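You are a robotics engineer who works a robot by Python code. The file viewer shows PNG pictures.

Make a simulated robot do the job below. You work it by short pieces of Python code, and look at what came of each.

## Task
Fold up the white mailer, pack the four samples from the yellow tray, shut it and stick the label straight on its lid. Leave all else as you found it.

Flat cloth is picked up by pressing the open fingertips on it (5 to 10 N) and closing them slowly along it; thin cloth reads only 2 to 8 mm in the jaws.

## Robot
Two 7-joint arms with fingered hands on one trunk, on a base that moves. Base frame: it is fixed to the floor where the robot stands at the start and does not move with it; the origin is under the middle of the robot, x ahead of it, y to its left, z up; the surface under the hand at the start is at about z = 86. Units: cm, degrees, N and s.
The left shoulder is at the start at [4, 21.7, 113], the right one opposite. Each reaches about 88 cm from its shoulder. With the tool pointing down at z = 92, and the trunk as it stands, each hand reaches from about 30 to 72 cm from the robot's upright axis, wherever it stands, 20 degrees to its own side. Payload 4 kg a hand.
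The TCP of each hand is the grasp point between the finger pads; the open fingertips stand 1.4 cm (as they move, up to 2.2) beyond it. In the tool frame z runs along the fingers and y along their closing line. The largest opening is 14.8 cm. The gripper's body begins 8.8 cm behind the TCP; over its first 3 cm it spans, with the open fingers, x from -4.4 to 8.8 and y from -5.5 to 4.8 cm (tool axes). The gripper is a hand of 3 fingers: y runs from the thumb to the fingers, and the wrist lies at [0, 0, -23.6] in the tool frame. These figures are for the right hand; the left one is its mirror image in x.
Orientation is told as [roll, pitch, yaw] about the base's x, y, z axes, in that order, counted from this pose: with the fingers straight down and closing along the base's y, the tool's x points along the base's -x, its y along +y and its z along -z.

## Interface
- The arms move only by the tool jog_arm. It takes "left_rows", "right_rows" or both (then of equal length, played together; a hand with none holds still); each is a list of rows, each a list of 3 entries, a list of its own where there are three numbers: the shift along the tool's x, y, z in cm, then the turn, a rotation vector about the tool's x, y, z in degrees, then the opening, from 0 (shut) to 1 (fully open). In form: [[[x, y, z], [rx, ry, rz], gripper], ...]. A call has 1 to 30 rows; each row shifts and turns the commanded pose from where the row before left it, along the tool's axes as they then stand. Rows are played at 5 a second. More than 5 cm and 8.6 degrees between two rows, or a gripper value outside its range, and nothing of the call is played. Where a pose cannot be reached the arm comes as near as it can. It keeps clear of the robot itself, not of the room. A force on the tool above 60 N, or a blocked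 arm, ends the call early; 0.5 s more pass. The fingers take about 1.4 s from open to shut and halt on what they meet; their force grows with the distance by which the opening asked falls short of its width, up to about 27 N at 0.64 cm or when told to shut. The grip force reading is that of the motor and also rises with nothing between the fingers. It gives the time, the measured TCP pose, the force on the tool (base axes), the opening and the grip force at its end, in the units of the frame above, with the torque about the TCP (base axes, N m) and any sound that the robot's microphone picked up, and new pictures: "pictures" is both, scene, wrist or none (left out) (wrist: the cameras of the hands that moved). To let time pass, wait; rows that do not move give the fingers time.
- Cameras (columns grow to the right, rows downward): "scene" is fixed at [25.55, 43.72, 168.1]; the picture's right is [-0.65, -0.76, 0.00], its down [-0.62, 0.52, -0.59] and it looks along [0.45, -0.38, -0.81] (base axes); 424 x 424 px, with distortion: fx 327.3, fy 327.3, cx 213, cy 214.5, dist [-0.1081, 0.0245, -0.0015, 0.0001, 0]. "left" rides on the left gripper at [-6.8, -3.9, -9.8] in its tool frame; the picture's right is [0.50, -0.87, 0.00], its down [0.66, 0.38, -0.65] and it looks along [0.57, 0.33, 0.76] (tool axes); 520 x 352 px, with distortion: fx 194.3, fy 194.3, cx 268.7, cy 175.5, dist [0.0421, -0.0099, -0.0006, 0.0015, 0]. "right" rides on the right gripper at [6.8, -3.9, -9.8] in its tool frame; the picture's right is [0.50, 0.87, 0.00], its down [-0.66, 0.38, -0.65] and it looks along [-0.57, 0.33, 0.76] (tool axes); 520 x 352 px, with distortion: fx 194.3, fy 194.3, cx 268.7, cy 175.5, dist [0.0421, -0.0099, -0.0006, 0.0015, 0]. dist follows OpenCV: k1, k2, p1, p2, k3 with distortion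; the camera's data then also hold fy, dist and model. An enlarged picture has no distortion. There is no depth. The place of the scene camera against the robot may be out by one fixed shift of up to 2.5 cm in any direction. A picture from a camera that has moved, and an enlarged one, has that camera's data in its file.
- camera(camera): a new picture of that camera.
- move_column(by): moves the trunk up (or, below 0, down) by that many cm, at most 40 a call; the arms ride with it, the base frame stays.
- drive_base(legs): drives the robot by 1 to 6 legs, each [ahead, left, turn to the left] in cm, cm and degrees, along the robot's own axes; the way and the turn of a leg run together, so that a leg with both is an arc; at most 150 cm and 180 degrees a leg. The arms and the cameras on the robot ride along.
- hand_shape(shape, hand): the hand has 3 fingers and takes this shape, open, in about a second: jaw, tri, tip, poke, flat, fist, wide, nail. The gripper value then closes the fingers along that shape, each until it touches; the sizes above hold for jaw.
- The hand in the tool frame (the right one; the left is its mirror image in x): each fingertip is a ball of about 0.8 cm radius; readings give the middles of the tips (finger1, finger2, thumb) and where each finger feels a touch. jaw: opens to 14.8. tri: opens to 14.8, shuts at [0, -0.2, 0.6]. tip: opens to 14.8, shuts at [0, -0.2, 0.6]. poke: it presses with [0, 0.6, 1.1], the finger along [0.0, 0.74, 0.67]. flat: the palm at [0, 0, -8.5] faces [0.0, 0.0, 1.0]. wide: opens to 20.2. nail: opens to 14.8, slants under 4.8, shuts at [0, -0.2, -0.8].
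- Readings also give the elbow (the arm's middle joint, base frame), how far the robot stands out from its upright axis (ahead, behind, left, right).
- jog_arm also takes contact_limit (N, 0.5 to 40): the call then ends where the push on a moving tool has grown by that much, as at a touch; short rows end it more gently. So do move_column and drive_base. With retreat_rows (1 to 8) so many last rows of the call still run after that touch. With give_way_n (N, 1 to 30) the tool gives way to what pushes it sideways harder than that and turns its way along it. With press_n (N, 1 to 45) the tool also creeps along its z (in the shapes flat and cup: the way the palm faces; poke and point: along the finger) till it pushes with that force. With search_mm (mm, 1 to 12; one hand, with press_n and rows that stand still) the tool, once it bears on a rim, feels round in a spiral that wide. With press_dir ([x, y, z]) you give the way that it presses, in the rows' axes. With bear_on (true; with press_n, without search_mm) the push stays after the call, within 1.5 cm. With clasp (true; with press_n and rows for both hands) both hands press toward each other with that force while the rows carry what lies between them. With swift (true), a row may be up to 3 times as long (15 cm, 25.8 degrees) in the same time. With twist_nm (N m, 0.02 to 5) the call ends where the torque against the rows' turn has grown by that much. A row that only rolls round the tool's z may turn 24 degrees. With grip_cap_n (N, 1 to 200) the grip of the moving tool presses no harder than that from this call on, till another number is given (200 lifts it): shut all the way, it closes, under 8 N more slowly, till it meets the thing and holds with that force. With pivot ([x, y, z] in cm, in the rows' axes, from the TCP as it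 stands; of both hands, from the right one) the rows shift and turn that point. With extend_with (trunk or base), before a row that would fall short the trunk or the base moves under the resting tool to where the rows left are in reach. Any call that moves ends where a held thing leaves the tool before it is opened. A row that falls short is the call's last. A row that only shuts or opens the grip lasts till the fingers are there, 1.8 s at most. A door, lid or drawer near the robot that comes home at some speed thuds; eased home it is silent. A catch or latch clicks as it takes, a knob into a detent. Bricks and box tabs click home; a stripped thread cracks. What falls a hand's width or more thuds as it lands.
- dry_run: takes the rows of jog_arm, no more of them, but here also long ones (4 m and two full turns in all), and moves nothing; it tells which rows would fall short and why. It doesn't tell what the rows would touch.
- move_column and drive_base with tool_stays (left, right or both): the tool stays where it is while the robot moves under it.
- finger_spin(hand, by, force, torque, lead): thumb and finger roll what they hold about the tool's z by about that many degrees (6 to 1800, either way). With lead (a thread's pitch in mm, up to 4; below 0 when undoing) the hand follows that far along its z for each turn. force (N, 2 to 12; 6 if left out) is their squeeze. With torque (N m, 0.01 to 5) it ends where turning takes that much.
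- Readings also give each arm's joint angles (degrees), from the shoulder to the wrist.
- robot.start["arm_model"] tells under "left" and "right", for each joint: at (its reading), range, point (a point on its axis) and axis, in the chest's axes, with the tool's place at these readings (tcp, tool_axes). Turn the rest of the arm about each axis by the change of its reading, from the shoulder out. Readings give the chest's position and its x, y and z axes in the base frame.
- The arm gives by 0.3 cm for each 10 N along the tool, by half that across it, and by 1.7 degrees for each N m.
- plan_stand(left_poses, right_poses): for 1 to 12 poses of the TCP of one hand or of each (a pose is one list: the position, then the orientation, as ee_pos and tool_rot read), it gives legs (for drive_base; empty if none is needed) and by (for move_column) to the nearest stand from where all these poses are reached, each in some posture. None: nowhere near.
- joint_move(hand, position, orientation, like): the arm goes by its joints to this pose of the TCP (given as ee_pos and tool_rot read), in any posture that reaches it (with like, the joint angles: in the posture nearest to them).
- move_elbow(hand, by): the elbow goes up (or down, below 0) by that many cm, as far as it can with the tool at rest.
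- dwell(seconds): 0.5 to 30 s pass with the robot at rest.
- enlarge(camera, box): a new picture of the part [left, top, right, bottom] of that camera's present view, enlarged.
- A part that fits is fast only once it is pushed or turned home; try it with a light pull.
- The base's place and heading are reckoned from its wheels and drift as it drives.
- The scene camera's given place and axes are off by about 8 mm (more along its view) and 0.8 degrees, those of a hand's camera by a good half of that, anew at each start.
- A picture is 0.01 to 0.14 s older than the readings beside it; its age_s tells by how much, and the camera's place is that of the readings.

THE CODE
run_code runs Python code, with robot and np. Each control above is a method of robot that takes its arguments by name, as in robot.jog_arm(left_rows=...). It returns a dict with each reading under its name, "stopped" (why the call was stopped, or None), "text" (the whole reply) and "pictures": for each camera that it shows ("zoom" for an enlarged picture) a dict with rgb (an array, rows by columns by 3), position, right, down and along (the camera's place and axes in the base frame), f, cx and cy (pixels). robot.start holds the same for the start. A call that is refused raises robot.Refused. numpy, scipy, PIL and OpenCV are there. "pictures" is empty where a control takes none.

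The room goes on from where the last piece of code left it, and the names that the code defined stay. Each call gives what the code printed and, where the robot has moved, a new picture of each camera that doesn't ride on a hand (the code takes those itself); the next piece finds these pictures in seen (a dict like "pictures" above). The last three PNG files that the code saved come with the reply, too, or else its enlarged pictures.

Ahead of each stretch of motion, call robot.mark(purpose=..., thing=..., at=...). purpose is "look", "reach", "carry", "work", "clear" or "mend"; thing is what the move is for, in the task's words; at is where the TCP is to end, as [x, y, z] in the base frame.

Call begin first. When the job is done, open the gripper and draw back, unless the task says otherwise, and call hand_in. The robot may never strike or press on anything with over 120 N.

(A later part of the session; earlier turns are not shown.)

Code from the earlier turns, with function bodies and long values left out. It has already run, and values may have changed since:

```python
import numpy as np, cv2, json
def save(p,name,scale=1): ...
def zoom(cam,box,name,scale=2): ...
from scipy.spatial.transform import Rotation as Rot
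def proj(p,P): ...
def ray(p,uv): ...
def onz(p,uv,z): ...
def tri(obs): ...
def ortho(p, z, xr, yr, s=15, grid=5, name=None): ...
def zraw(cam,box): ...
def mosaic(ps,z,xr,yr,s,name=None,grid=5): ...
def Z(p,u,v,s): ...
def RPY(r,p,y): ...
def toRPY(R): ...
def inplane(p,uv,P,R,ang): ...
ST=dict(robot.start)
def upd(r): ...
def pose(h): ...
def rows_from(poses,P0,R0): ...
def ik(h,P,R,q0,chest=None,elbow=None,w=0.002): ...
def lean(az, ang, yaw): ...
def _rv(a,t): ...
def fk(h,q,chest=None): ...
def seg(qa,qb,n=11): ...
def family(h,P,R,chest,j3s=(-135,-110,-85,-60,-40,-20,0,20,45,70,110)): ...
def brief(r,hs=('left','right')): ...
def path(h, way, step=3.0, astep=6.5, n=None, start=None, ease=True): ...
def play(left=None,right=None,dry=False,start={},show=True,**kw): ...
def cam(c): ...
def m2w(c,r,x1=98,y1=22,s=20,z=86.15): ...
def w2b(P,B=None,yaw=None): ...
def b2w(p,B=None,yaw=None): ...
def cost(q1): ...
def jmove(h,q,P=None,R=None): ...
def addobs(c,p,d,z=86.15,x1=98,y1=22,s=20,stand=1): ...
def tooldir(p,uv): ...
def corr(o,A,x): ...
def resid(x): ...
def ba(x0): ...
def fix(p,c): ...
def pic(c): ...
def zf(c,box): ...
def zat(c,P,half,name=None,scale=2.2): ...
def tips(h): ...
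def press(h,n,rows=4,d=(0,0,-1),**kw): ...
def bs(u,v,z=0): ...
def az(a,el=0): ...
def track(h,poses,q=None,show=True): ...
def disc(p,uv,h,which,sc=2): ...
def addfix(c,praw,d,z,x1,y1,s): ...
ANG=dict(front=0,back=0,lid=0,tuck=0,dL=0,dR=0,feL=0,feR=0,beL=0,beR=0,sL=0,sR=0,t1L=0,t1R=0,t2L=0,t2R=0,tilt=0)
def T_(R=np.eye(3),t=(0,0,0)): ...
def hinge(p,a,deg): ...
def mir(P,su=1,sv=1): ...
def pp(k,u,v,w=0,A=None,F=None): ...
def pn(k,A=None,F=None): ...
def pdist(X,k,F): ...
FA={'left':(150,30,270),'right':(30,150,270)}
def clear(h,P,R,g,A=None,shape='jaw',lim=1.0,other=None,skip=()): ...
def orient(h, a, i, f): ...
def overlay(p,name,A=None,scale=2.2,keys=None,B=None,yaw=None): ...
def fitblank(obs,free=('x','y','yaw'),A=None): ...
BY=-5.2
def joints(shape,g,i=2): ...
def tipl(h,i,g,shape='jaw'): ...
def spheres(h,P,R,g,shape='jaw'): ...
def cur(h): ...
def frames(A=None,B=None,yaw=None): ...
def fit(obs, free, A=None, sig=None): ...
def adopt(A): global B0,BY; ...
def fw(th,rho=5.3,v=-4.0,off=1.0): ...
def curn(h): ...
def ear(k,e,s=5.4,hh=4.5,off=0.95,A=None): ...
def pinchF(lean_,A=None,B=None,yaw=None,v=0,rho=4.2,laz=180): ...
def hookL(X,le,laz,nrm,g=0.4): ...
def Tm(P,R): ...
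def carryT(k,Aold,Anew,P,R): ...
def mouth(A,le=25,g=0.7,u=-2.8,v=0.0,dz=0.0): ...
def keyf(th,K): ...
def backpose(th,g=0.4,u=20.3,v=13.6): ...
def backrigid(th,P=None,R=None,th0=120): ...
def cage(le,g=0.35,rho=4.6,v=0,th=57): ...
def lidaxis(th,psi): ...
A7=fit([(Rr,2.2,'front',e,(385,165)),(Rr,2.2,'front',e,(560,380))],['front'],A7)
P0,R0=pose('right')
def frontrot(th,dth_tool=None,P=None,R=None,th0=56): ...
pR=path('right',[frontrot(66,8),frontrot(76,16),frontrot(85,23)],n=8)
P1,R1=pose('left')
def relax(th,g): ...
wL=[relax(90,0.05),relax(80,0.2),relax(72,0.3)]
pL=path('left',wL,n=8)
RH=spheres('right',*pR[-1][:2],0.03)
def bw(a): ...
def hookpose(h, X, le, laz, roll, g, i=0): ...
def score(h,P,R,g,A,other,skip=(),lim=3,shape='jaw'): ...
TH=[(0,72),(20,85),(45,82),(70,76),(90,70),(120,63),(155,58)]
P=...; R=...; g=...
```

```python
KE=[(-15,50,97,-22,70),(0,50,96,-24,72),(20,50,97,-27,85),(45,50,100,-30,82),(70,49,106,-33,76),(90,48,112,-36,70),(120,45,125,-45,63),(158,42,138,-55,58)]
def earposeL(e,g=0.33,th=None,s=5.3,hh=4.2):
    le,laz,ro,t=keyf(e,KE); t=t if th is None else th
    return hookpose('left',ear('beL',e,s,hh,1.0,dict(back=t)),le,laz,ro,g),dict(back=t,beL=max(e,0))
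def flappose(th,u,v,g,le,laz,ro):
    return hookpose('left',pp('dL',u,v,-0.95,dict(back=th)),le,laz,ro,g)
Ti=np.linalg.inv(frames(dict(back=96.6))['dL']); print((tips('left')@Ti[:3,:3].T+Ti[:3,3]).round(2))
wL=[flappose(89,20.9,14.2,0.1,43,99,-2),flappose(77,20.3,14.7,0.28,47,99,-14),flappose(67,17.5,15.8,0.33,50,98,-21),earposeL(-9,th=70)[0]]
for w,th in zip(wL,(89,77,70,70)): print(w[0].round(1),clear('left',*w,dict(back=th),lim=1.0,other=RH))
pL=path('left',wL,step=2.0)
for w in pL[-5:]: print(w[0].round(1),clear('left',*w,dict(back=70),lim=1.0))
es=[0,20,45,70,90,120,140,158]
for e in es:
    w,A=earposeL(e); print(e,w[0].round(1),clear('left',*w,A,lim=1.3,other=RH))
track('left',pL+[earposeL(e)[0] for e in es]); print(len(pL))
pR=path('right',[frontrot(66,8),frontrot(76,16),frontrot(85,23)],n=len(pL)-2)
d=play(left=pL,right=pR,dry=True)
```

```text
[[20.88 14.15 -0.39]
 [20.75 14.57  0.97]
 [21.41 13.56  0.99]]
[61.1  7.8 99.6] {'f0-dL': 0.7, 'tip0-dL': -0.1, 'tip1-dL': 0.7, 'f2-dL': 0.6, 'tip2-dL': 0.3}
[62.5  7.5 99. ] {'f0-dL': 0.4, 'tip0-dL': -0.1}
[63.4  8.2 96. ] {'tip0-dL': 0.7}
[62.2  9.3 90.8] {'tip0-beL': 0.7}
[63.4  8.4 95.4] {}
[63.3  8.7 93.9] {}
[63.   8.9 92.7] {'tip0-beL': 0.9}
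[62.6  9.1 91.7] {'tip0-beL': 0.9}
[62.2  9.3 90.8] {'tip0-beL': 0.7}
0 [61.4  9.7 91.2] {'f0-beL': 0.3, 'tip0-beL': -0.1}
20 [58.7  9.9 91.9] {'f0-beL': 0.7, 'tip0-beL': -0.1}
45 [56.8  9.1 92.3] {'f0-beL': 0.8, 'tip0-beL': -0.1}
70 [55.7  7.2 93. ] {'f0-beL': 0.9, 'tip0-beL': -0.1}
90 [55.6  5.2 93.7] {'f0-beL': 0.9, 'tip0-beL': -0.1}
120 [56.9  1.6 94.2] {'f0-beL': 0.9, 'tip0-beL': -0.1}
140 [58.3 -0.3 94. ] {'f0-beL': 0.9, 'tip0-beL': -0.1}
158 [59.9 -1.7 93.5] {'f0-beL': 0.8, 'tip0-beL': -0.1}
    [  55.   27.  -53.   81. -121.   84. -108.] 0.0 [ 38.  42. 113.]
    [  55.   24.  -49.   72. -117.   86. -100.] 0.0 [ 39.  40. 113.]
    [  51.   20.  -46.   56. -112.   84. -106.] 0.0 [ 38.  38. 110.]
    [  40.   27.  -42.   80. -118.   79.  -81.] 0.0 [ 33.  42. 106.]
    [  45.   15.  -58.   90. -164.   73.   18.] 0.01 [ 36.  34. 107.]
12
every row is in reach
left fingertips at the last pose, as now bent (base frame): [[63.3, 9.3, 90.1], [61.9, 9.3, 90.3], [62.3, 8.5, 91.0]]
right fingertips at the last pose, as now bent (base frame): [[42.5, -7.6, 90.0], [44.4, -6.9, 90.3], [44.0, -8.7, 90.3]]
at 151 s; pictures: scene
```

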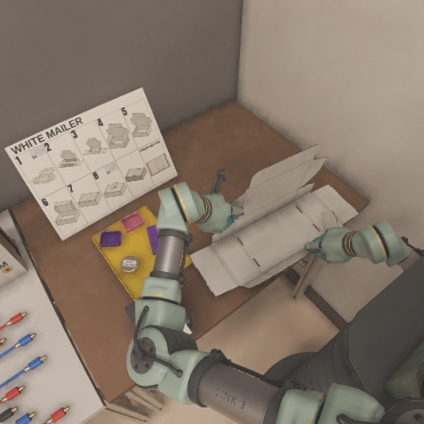

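```python
robot.mark(purpose='reach',thing='white mailer (left back ear)',at=pL[-1][0].round(1).tolist())
r=play(left=pL,right=pR,grip_cap_n=200)
Sa=zf('scene',[170,110,370,310]); overlay(Sa,'o1.png',dict(back=70,lid=0),2.6)
L=pic('left'); overlay(L,'o2.png',dict(back=70,lid=0),2.2)
Rr=pic('right'); overlay(Rr,'o3.png',dict(back=70,lid=0),2.2)
```

```text
t 154.2 stopped: None
  left [62.49, 9.35, 90.58] [-49.6, -5.6, -6.3] F [-0.4, 0.8, -0.2] gap 4.8 grip 0.1 q [48.3, 20.5, -45.0, 56.7, -112.3, 82.2, -105.9] elbow [36.47, 37.76, 109.44]
  right [43.5, -7.81, 90.9] [-4.5, -9.0, 22.6] F [0.1, -0.5, -0.1] gap 0.14 grip 19.1 q [28.2, 19.0, -40.2, 118.0, 140.0, 158.7, 43.8] elbow [21.6, -25.01, 101.05]
  > right_touch: [[0.41, 0.36, 0.44], -, -]
  > left joints allow a turn about the tool's z of: [60.0, -300.0]
  > right joints allow a turn about the tool's z of: [130.0, -240.0]
  > stops so far: 1
at 154 s; pictures: scene, o1.png, o2.png, o3.png
```

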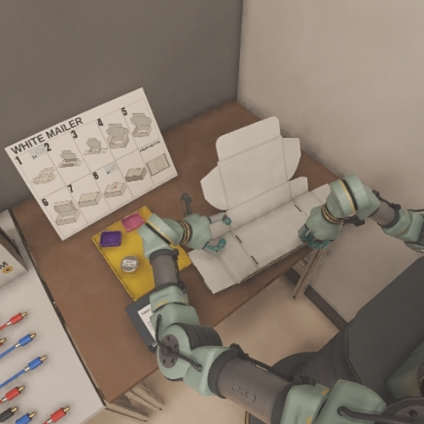

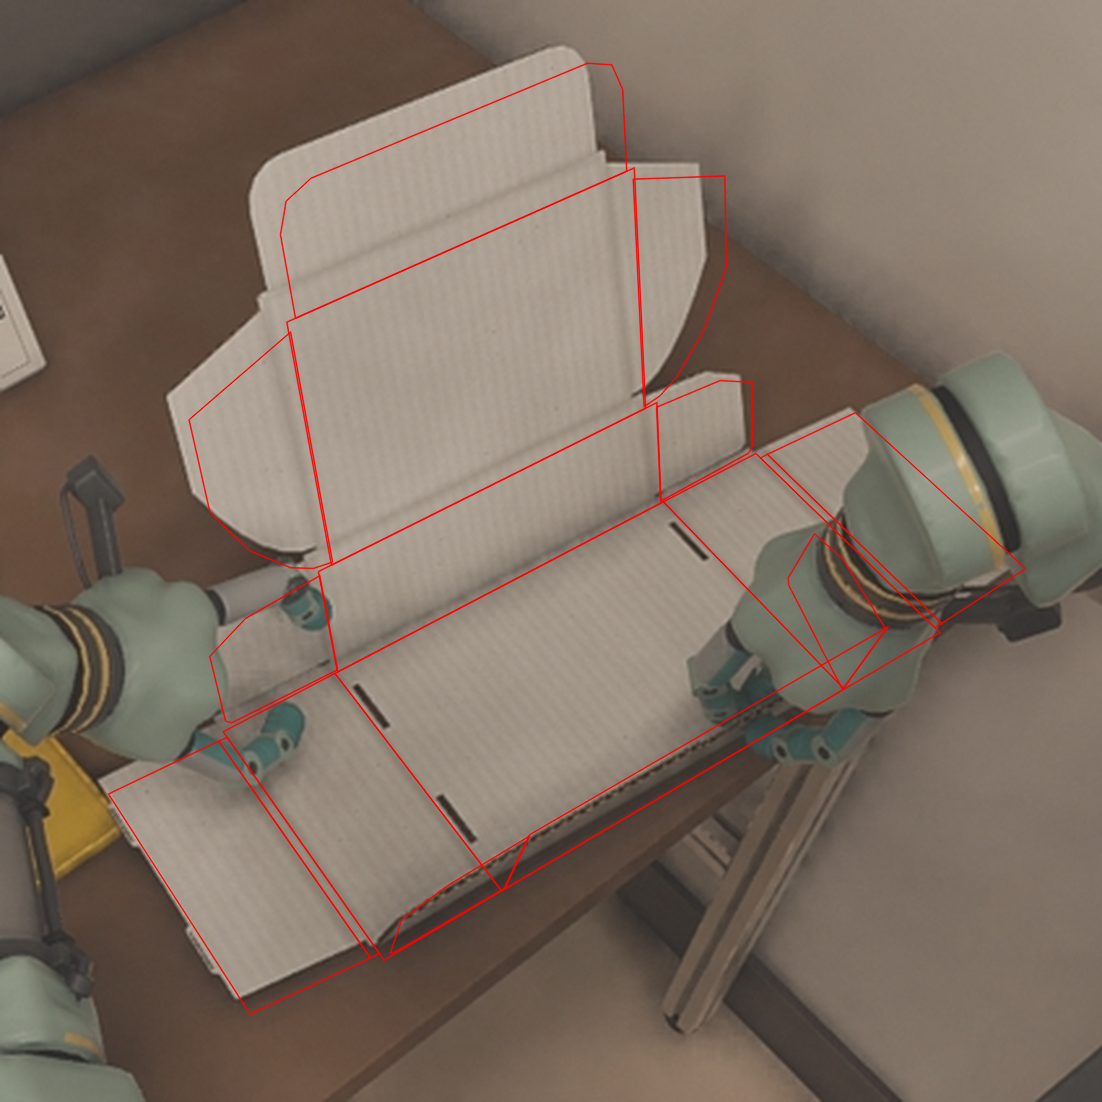

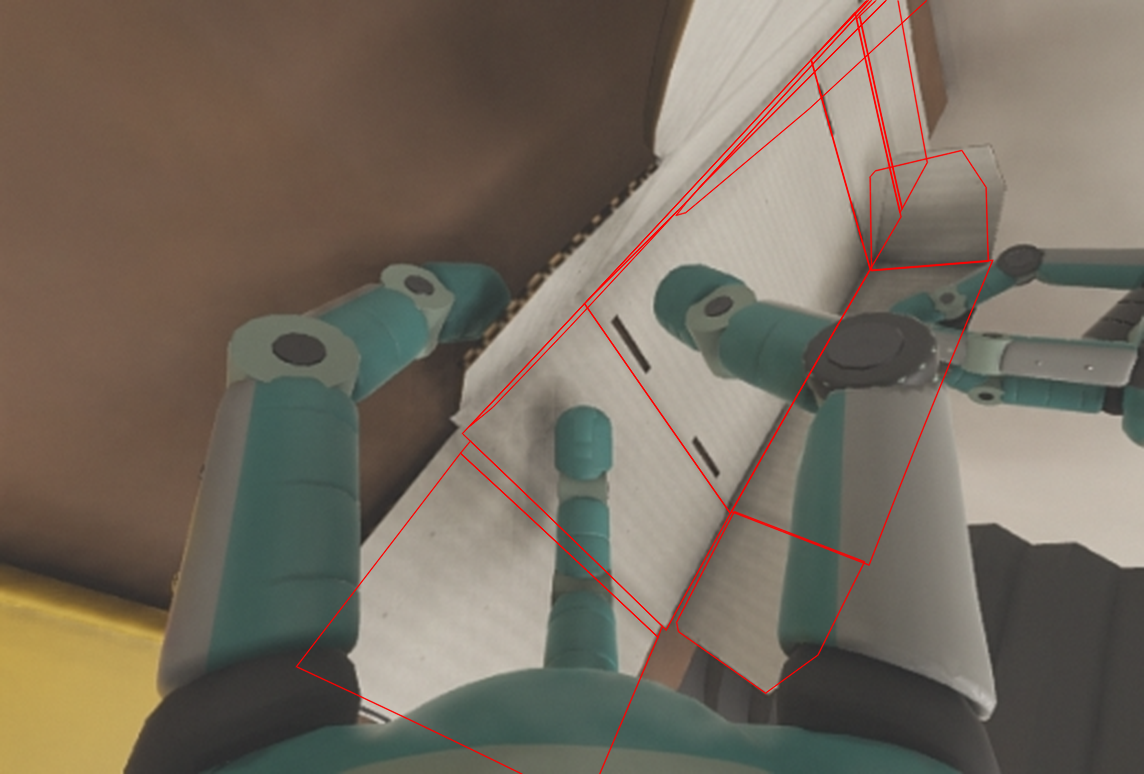

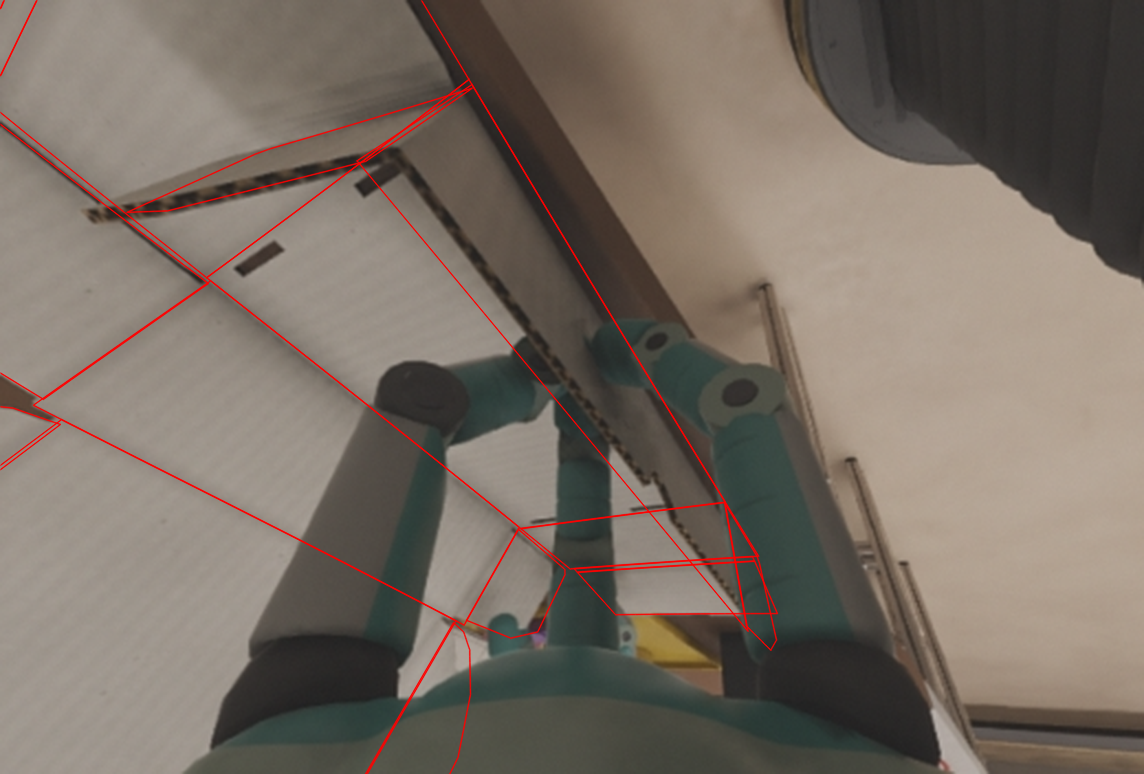

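```python
print(ST['right_fingertips'],ST['right_touch'])
s=2.6; e=((-14.8,-11.67),(-14.8,11.67))
obs=[(Sa,s,'base',(4.06,11.25),(371,706)),(Sa,s,'base',(-4.06,11.25),(456,818)),(Sa,s,'base',(4.06,-11.25),(688,541)),(Sa,s,'iR',(7.1,-26.65),(851,407)),
(Sa,s,'beR',(13.03,-18.82),(741,376)),(Sa,s,'dR',(27.02,-16.95),(699,164)),(Sa,s,'dL',(27.02,16.95),(166,397)),(Sa,s,'lid',(29.8,10.85),(258,295)),(Sa,s,'lid',(29.8,-10.85),(604,150)),
(Sa,s,'iL',(7.1,26.65),(98,779)),(Sa,s,'iL',(-7.1,26.65),(236,997)),
(L,2.2,'base',(4.06,11.25),(631,344)),(L,2.2,'base',(-4.06,11.25),(706,457)),(Rr,2.2,'base',(4.06,-11.25),(259,259)),
(Rr,2.2,'front',e,(400,168)),(Rr,2.2,'front',e,(565,385)),(Rr,2.2,'feR',(-13.03,-18.82),(88,220))]
A8=fit(obs,['dx','dy','dyaw','t1L','back','lid','front','feR','tilt','dz'],dict(back=66,lid=0,front=80))
z=zf('right',[210,120,350,215]); save(z,'o3.png',2)
z=zat('left',pose('right')[0],60); save(z,'o2.png',2)
Ti=np.linalg.inv(frames(A8)['front']); print((tips('right')@Ti[:3,:3].T+Ti[:3,3]).round(2))
```

```text
[[0.8, 0.62, 0.5], [-0.53, 0.2, 0.52], [-0.06, -0.58, 0.45]] [[0.41, 0.36, 0.44], None, None]
{'dx': (0.68, 0.0), 'dy': (-0.06, 0.0), 'dyaw': (-0.69, 0.1), 't1L': (8.04, 1.2), 'back': (66.32, 1.7), 'lid': (-1.54, 2.5), 'front': (74.9, 0.9), 'feR': (73.79, 0.9), 'tilt': (-0.71, 0.4), 'dz': (0.09, 0.1)} max err 0.17
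[[-12.02  -4.03  -0.73]
 [-11.9   -3.69   0.63]
 [-11.96  -4.61   0.65]]
at 154 s; pictures: o3.png, o2.png
```

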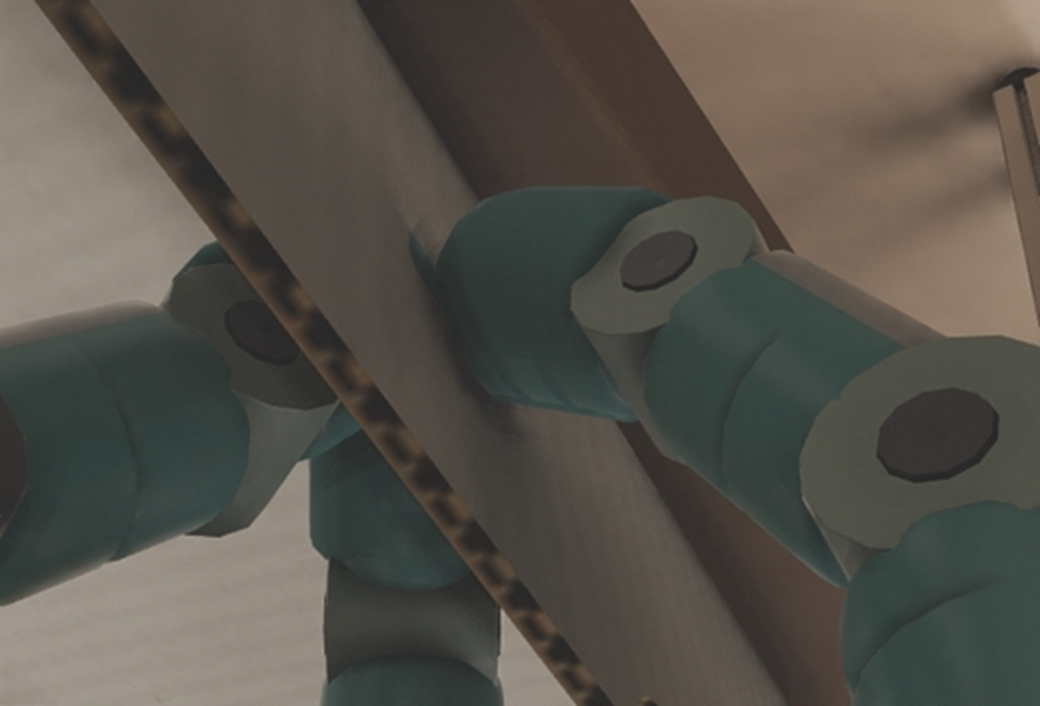

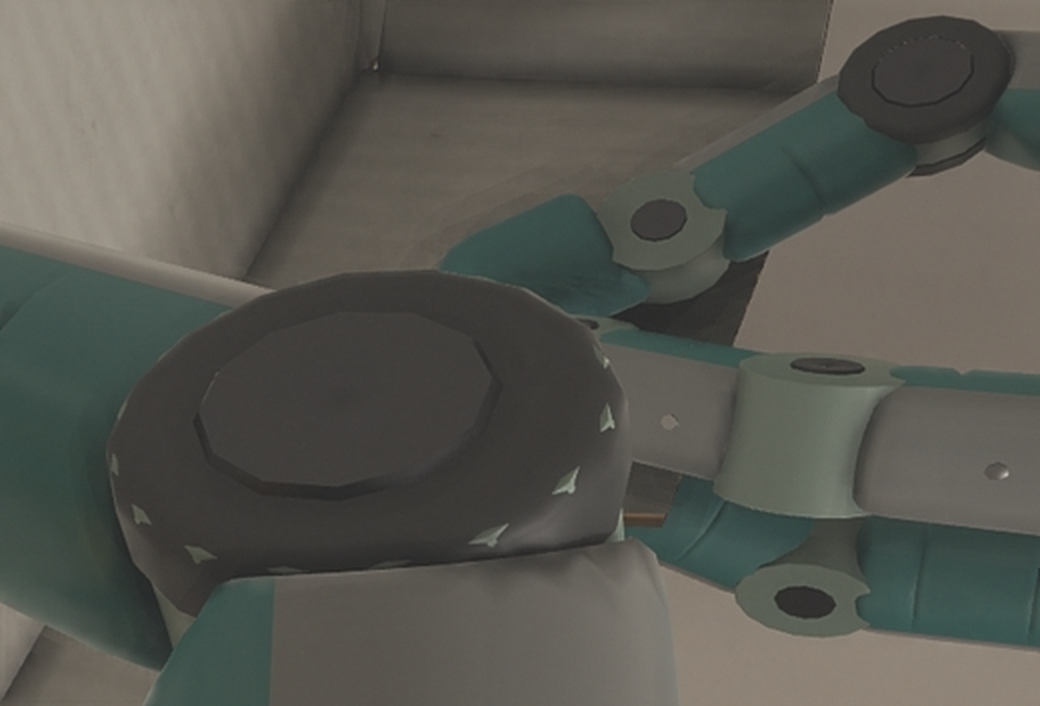

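```python
adopt(dict(A8,lid=-1,sL=0)); 
robot.mark(purpose='work',thing='white mailer (hold it down by the front wall)',at=(pose('right')[0]-[0,0,0.2]).round(1).tolist())
r=press('right',12,rows=4,bear_on=True)
print(ST['right_fingertips'])
Sa=zf('scene',[170,110,370,310]); overlay(Sa,'o1.png',{},2.6)
Rr=pic('right'); overlay(Rr,'o3.png',{},2.2)
```

```text
B0 [52.61 -5.17 86.18] yaw -9.5
t 155.3 stopped: None
  right [43.55, -7.87, 90.55] [-4.7, -9.0, 22.8] F [-3.3, -0.2, 11.1] gap 0.23 grip 26.8 q [27.7, 18.7, -39.8, 117.4, 139.8, 158.0, 43.5] elbow [21.52, -25.02, 100.98]
  > left_mean force: [0.07, 0.05, -0.26]
  > right_mean force: [-1.48, -0.33, 9.08]
  > right_still pressing with: 12
  > right_touch: [[0.39, 0.32, 0.51], -, -]
  > right joints allow a turn about the tool's z of: [140.0, -240.0]
  > stops so far: 1
[[0.83, 0.53, 0.49], [-0.53, 0.2, 0.52], [0.03, -0.59, 0.39]]
at 155 s; pictures: scene, o1.png, o3.png
```

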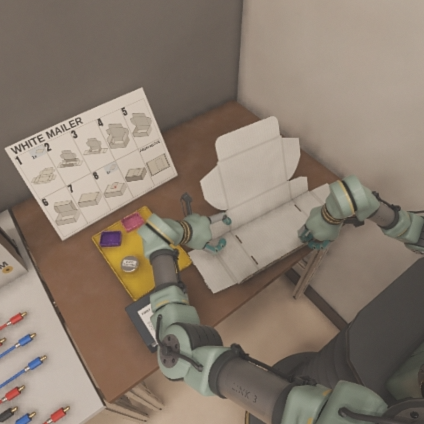

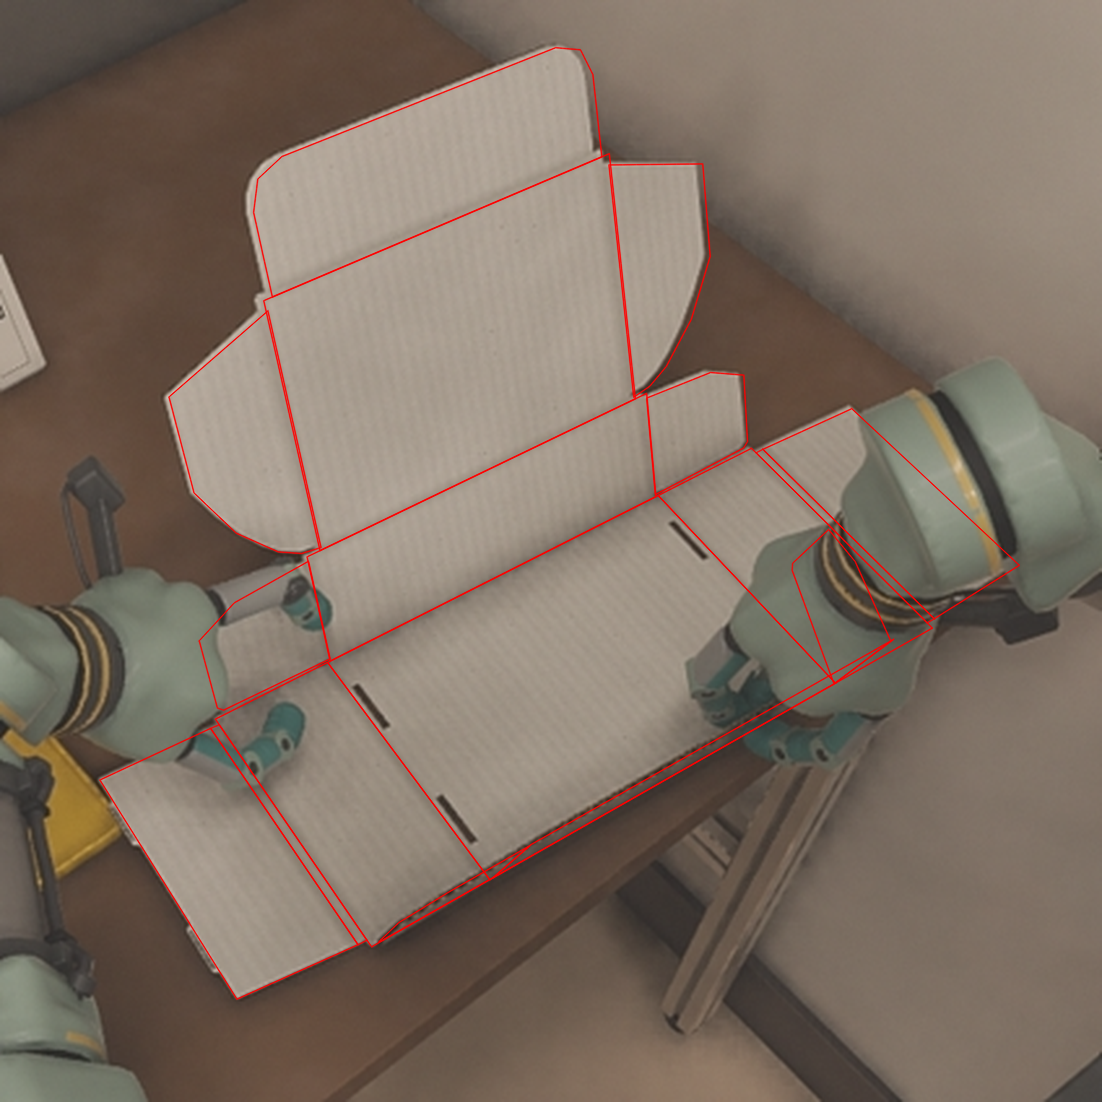

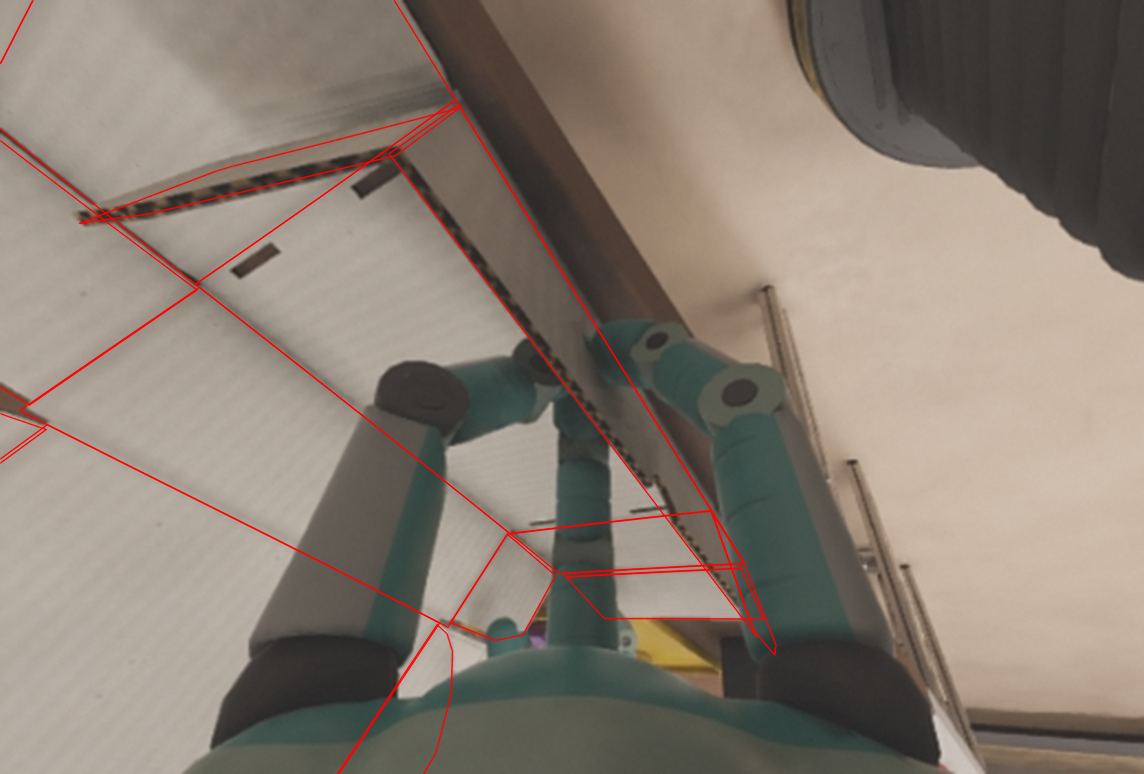

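```python
KE=[(-15,50,97,-22,66),(0,50,96,-24,68),(20,50,97,-27,79),(45,50,100,-30,78),(70,49,105,-33,73),(90,48,110,-36,67),(120,46,120,-42,61),(160,44,130,-48,56)]
es=[10,28,48,70,90,110,128,145,160]
wL=[earposeL(e,s=5.3,hh=4.0)[0] for e in es]
for e,w in zip(es,wL): print(e,w[0].round(1),clear('left',*w,earposeL(e)[1],lim=1.0,other=curn('right')))
pL=path('left',wL,step=1.7)
track('left',pL); print(len(pL))
d=play(left=pL,dry=True)
if 'every row' in d['text']:
    robot.mark(purpose='work',thing='white mailer (fold the left back ear in)',at=pL[-1][0].round(1).tolist())
    r=play(left=pL)
    A=earposeL(160)[1]
    Sa=zf('scene',[170,110,370,310]); overlay(Sa,'o1.png',A,2.6)
    L=pic('left'); overlay(L,'o2.png',A,2.2)
    Rr=pic('right'); overlay(Rr,'o3.png',A,2.2)
```

```text
10 [61.2  9.7 91.4] {'f0-beL': 0.5, 'tip0-beL': -0.1}
28 [59.3  9.6 91.9] {'f0-beL': 0.7, 'tip0-beL': -0.1}
48 [57.8  8.8 92.4] {'f0-beL': 0.8, 'tip0-beL': -0.1}
70 [56.7  7.1 93. ] {'f0-beL': 0.9, 'tip0-beL': -0.1}
90 [56.6  5.1 93.7] {'f0-beL': 0.9, 'tip0-beL': -0.1}
110 [57.   2.8 94. ] {'f0-beL': 0.9, 'tip0-beL': -0.1}
128 [57.9  0.9 94. ] {'f0-beL': 0.9, 'tip0-beL': -0.1}
145 [58.9 -0.7 93.6] {'f0-beL': 0.7, 'tip0-beL': -0.1}
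160 [60.1 -1.9 93.1] {'f0-beL': 0.6, 'tip0-beL': -0.1}
    [  49.   21.  -45.   56. -112.   83. -106.] 0.0 [ 37.  38. 110.]
    [  43.   25.  -43.   71. -115.   81.  -90.] 0.0 [ 34.  41. 108.]
    [  37.   23.  -41.   87. -131.   77.  -58.] 0.0 [ 32.  40. 105.]
    [  36.   16.  -40.   91. -150.   79.  -32.] 0.0 [ 32.  36. 104.]
    [  37.    8.  -39.   86. -163.   79.  -18.] 0.0 [ 32.  31. 103.]
14
every row is in reach
left fingertips at the last pose, as now bent (base frame): [[61.2, 0.3, 91.0], [57.3, -3.4, 92.2], [62.2, -3.6, 94.8]]
t 159.2 stopped: None
  left [59.99, -1.82, 92.91] [-42.9, 12.6, 43.5] F [0.8, 0.0, 0.6] gap 4.83 grip 0.1 q [38.5, 11.2, -44.6, 87.9, -159.7, 75.6, -12.0] elbow [32.66, 32.53, 103.88]
  > left_touch: [[-2.96, 1.15, 1.47], -, -]
  > right_still pressing with: 12
  > right_touch: [[0.42, 0.33, 0.42], -, -]
  > left joints allow a turn about the tool's z of: [270.0, -190.0]
  > stops so far: 1
at 159 s; pictures: scene, o1.png, o2.png, o3.png
```

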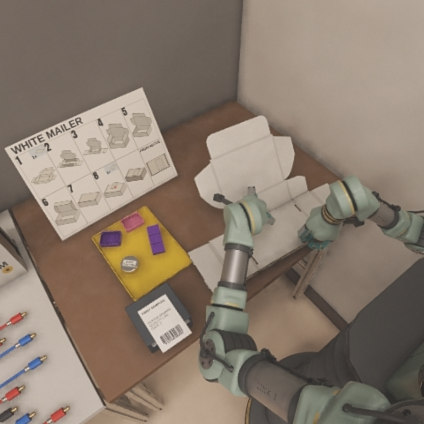

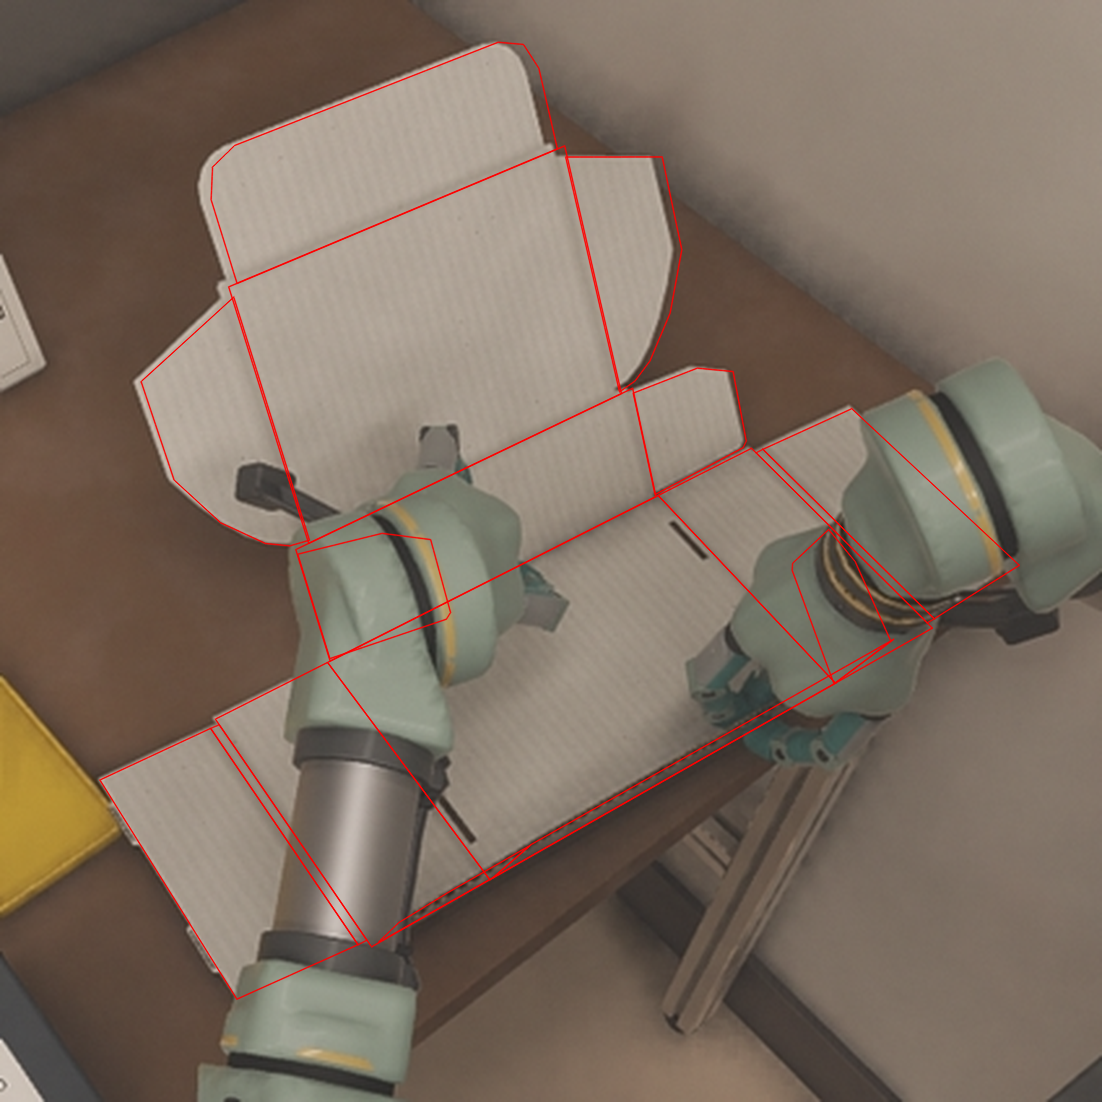

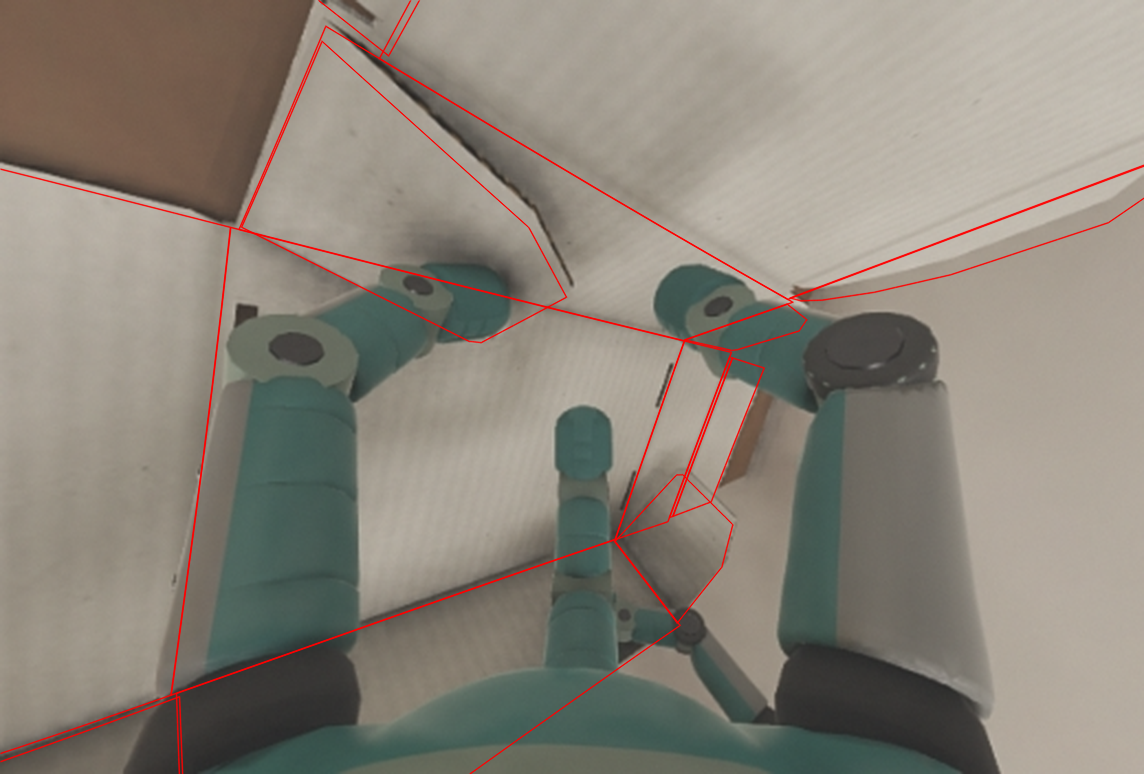

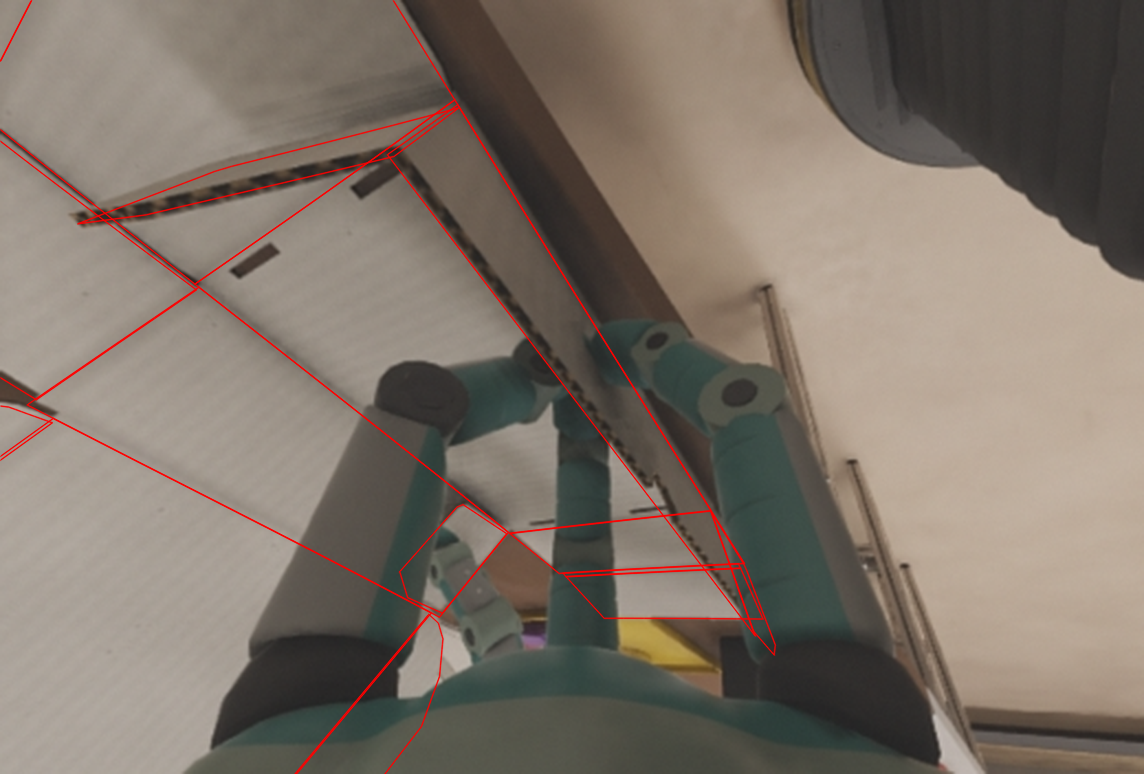

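```python
ANG.update(back=56,beL=88)
for i in(1,2):
    P,R,g=hookpose('left',np.zeros(3),50,95,210,0.33,i); P2,R2,_=hookpose('left',np.zeros(3),50,95,-30,0.33,0)
    print(i,np.degrees(Rot.from_matrix(R.T@R2).magnitude()))
RH=curn('right')
IF=1
for e in(-8,20,50,80,105,130,150):
    A=dict(feL=max(e,0)); X=ear('feL',e,5.3,4.2,1.0); res=[]
    for i in(1,):
     for g in(0.2,0.33):
      for le in(25,35,45,55):
        for laz in(50,65,80,95):
          for roll in(190,210,230,250):
            P,R,_=hookpose('left',X,le,laz,roll,g,i); c=clear('left',P,R,g,A,lim=3,other=RH,skip=[('tip%d'%i,'feL')])
            k='f%d-feL'%i
            if k in c: c[k]+=0.7
            res.append((round(min(c.values()) if c else 3,1),g,le,laz,roll,min(c,key=c.get) if c else ''))
    res.sort(reverse=True); print(e,w2b(X).round(1),res[:7])
```

```text
1 7.08450619167291e-15
2 120.00000000000001
-8 [-10.5  16.5   3.6] [(1.8, 0.33, 25, 95, 190, 'f1-feL'), (1.6, 0.33, 35, 95, 190, 'tip0-sL'), (1.6, 0.33, 35, 80, 190, 'tip2-feL'), (1.5, 0.33, 55, 95, 250, 'tip2-feL'), (1.5, 0.33, 55, 95, 210, 'tip2-feL'), (1.4, 0.33, 55, 80, 250, 'f1-feL'), (1.4, 0.33, 45, 95, 190, 'tip0-sL')]
20 [-8.  16.8  4.2] [(1.5, 0.2, 45, 95, 210, 'f1-feL'), (1.4, 0.33, 55, 95, 230, 'f1-feL'), (1.4, 0.33, 55, 95, 210, 'f1-feL'), (1.4, 0.33, 55, 95, 190, 'f1-feL'), (1.4, 0.33, 45, 95, 210, 'f1-feL'), (1.4, 0.2, 55, 95, 210, 'tip2-feL'), (1.4, 0.2, 35, 95, 210, 'f1-feL')]
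50 [-5.5 15.6  4.9] [(1.6, 0.33, 55, 95, 250, 'f1-feL'), (1.6, 0.33, 55, 95, 230, 'f1-feL'), (1.6, 0.33, 55, 95, 210, 'f1-feL'), (1.6, 0.33, 55, 80, 230, 'f1-feL'), (1.6, 0.33, 55, 80, 210, 'f1-feL'), (1.6, 0.33, 45, 95, 250, 'f1-feL'), (1.6, 0.33, 45, 95, 230, 'f1-feL')]
80 [-4.  13.4  5.3] [(1.7, 0.33, 55, 95, 250, 'f1-feL'), (1.7, 0.33, 55, 80, 250, 'f1-feL'), (1.7, 0.33, 45, 95, 250, 'f1-feL'), (1.7, 0.33, 45, 80, 250, 'f1-feL'), (1.6, 0.33, 55, 65, 250, 'f1-feL'), (1.6, 0.33, 45, 65, 250, 'f1-feL'), (1.6, 0.33, 35, 95, 250, 'f1-feL')]
105 [-3.7 11.1  5.4] [(1.7, 0.33, 55, 65, 250, 'f1-feL'), (1.7, 0.33, 55, 50, 250, 'f1-feL'), (1.7, 0.33, 55, 50, 230, 'f1-feL'), (1.7, 0.33, 45, 65, 250, 'f1-feL'), (1.7, 0.33, 45, 50, 250, 'f1-feL'), (1.7, 0.33, 45, 50, 230, 'f1-feL'), (1.7, 0.33, 35, 65, 250, 'f1-feL')]
130 [-4.3  8.9  5.2] [(1.7, 0.33, 45, 50, 250, 'f1-feL'), (1.6, 0.33, 55, 65, 250, 'f1-feL'), (1.6, 0.33, 55, 50, 250, 'f1-feL'), (1.6, 0.33, 55, 50, 230, 'f1-feL'), (1.6, 0.33, 45, 65, 250, 'f1-feL'), (1.6, 0.33, 45, 50, 230, 'f1-feL'), (1.6, 0.33, 35, 65, 250, 'f1-feL')]
150 [-5.4  7.4  4.9] [(1.5, 0.33, 55, 50, 250, 'f1-feL'), (1.4, 0.33, 45, 65, 250, 'f1-feL'), (1.4, 0.33, 45, 50, 250, 'tip2-front'), (1.3, 0.33, 55, 65, 250, 'f1-feL'), (1.3, 0.33, 55, 50, 230, 'palm-beL'), (1.2, 0.33, 55, 65, 230, 'f1-feL'), (1.2, 0.2, 55, 50, 230, 'tip2-feL')]
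at 159 s; pictures: none, as the robot has not moved
```

```python
KF=[(-10,48,95,205),(20,48,94,212),(50,47,88,225),(80,46,80,238),(105,45,72,246),(130,45,66,250),(155,44,62,250)]
def fearL(e,g=0.33,s=5.3,hh=4.2):
    le,laz,ro=keyf(e,KF); return hookpose('left',ear('feL',e,s,hh,1.0),le,laz,ro,g,1)
w1=[earposeL(e,th=56,hh=4.0)[0] for e in(135,110,85)]
Ps,Rs,g=fearL(-9)
w1+=[(bs(-2.5,16.0,9.0),w1[-1][1],0.33),(bs(-7.6,17.6,8.6),Rs,0.33),(Ps,Rs,g)]
pL=path('left',w1,step=2.6)
for w in pL: print(w2b(w[0]).round(1),clear('left',*w,dict(beL=88),lim=1.0,other=RH))
es=[8,28,50,75,100,120,138,152]
for e in es: w=fearL(e); print(e,w2b(w[0]).round(1),clear('left',*w,dict(feL=e),lim=1.2,other=RH))
track('left',pL+[fearL(e) for e in es]); print(len(pL))
d=play(left=pL+path('left',[fearL(e) for e in es],start=pL[-1],step=2.5),dry=True)
```

```text
[6.  5.1 7.2] {'f0-beL': -0.8}
[5.4 5.7 7.6] {'f0-beL': -0.8}
[4.8 6.6 7.9] {'f0-beL': -0.8}
[4.1 7.6 8.1] {'f0-beL': -0.8}
[3.7 8.9 8.2] {'f0-beL': -0.8, 'tip0-beL': -0.1}
[ 3.6 10.3  8. ] {'f0-beL': 0.3, 'tip0-beL': -0.7}
[ 3.2 11.8  8. ] {'tip0-beL': 0.7}
[ 1.4 13.6  8.4] {}
[-1.2 15.2  8.9] {}
[-3.4 16.2  9. ] {}
[-5.9 17.   8.9] {'tip1-feL': 0.7}
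[-7.4 17.4  8.7] {'tip1-feL': 1.0}
[-7.6 17.3  8.1] {'tip1-feL': 0.7}
[-7.7 16.9  6.7] {'tip1-feL': 0.4}
[-7.6 16.3  5. ] {'tip1-feL': 0.7}
8 [-6.2 16.4  5.5] {'f1-feL': 0.6, 'tip1-feL': -0.1}
28 [-4.6 15.9  6.2] {'f1-feL': 0.7, 'tip1-feL': -0.1}
50 [-3.3 14.4  7. ] {'f1-feL': 0.9, 'tip1-feL': -0.1}
75 [-2.6 12.1  7.6] {'f1-feL': 1.0, 'tip1-feL': -0.1}
100 [-2.8  9.6  7.9] {'f1-feL': 1.0, 'tip1-feL': -0.1}
120 [-3.5  7.7  7.9] {'f1-feL': 0.9, 'tip1-feL': -0.1}
138 [-4.4  6.2  7.7] {'f1-feL': 0.8, 'tip1-feL': -0.1}
152 [-5.4  5.2  7.4] {'f1-feL': 0.7, 'tip1-feL': -0.1}
    [  39.   13.  -45.   88. -156.   75.  -16.] 0.0 [ 33.  33. 104.]
    [  41.   23.  -45.   87. -131.   74.  -49.] 0.0 [ 33.  40. 106.]
    [  34.   39.  -43.  102. -116.   80.  -68.] 0.0 [ 29.  49. 107.]
    [  39.   34.  -48.   90. -114.   80.  -88.] 0.0 [ 31.  46. 108.]
    [  57.   17.  -67.   71. -109.   94. -147.] 0.0 [ 39.  35. 112.]
15
every row is in reach
left fingertips at the last pose, as now bent (base frame): [[50.2, -1.7, 93.8], [48.5, 2.9, 91.2], [45.3, 0.4, 95.1]]
at 159 s; pictures: scene
```

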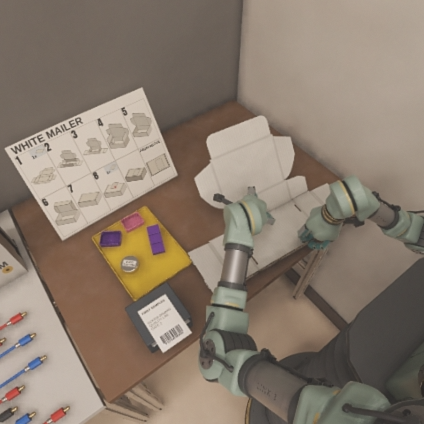

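```python
Ps,Rs,g=fearL(-13)
w1=[earposeL(e,th=56,hh=4.0)[0] for e in(135,110,85)]
w1+=[(bs(-2.5,16.0,9.2),w1[-1][1],0.33),(bs(-8.0,17.8,8.8),Rs,0.33),(Ps,Rs,g)]
pL=path('left',w1,step=2.7)
print(min(min(list(clear('left',*w,dict(beL=0),lim=2.0,other=RH,skip=[('f0','beL'),('tip0','beL'),('palm','beL'),('f1','beL'),('f2','beL'),('tip1','beL'),('tip2','beL')]).values())+[2]) for w in pL))
robot.mark(purpose='reach',thing='white mailer (left front ear)',at=Ps.round(1).tolist())
r=play(left=pL)
if not r['stopped']:
    pL2=path('left',[fearL(e) for e in es],step=2.0)
    robot.mark(purpose='work',thing='white mailer (fold the left front ear in)',at=pL2[-1][0].round(1).tolist())
    r=play(left=pL2)
A=dict(feL=152)
Sa=zf('scene',[170,110,370,310]); overlay(Sa,'o1.png',A,2.6)
L=pic('left'); overlay(L,'o2.png',A,2.2)
Rr=pic('right'); overlay(Rr,'o3.png',A,2.2)
```

```text
0.7
t 162.7 stopped: None
  left [47.5, 12.02, 91.24] [-47.8, 3.8, -1.1] F [0.8, 0.5, -0.3] gap 4.83 grip 0.0 q [34.8, 39.2, -50.9, 99.5, -112.9, 71.6, -68.1] elbow [29.0, 49.41, 107.27]
  > right_still pressing with: 12
  > right_touch: [[0.42, 0.3, 0.5], -, -]
  > left joints allow a turn about the tool's z of: [110.0, -270.0]
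  > stops so far: 1
t 166.3 stopped: None
  left [48.35, 0.87, 93.57] [-36.4, -26.5, -68.3] F [0.4, 0.5, 0.8] gap 4.8 grip 0.0 q [59.2, 18.1, -72.1, 72.7, -103.8, 89.7, -144.1] elbow [40.1, 35.43, 113.32]
  > left_touch: [-, [2.9, 1.27, 1.46], -]
  > right_still pressing with: 12
  > right_touch: [[0.42, 0.32, 0.46], -, -]
  > left joints allow a turn about the tool's z of: [20.0, -340.0]
  > stops so far: 1
at 166 s; pictures: scene, o1.png, o2.png, o3.png
```

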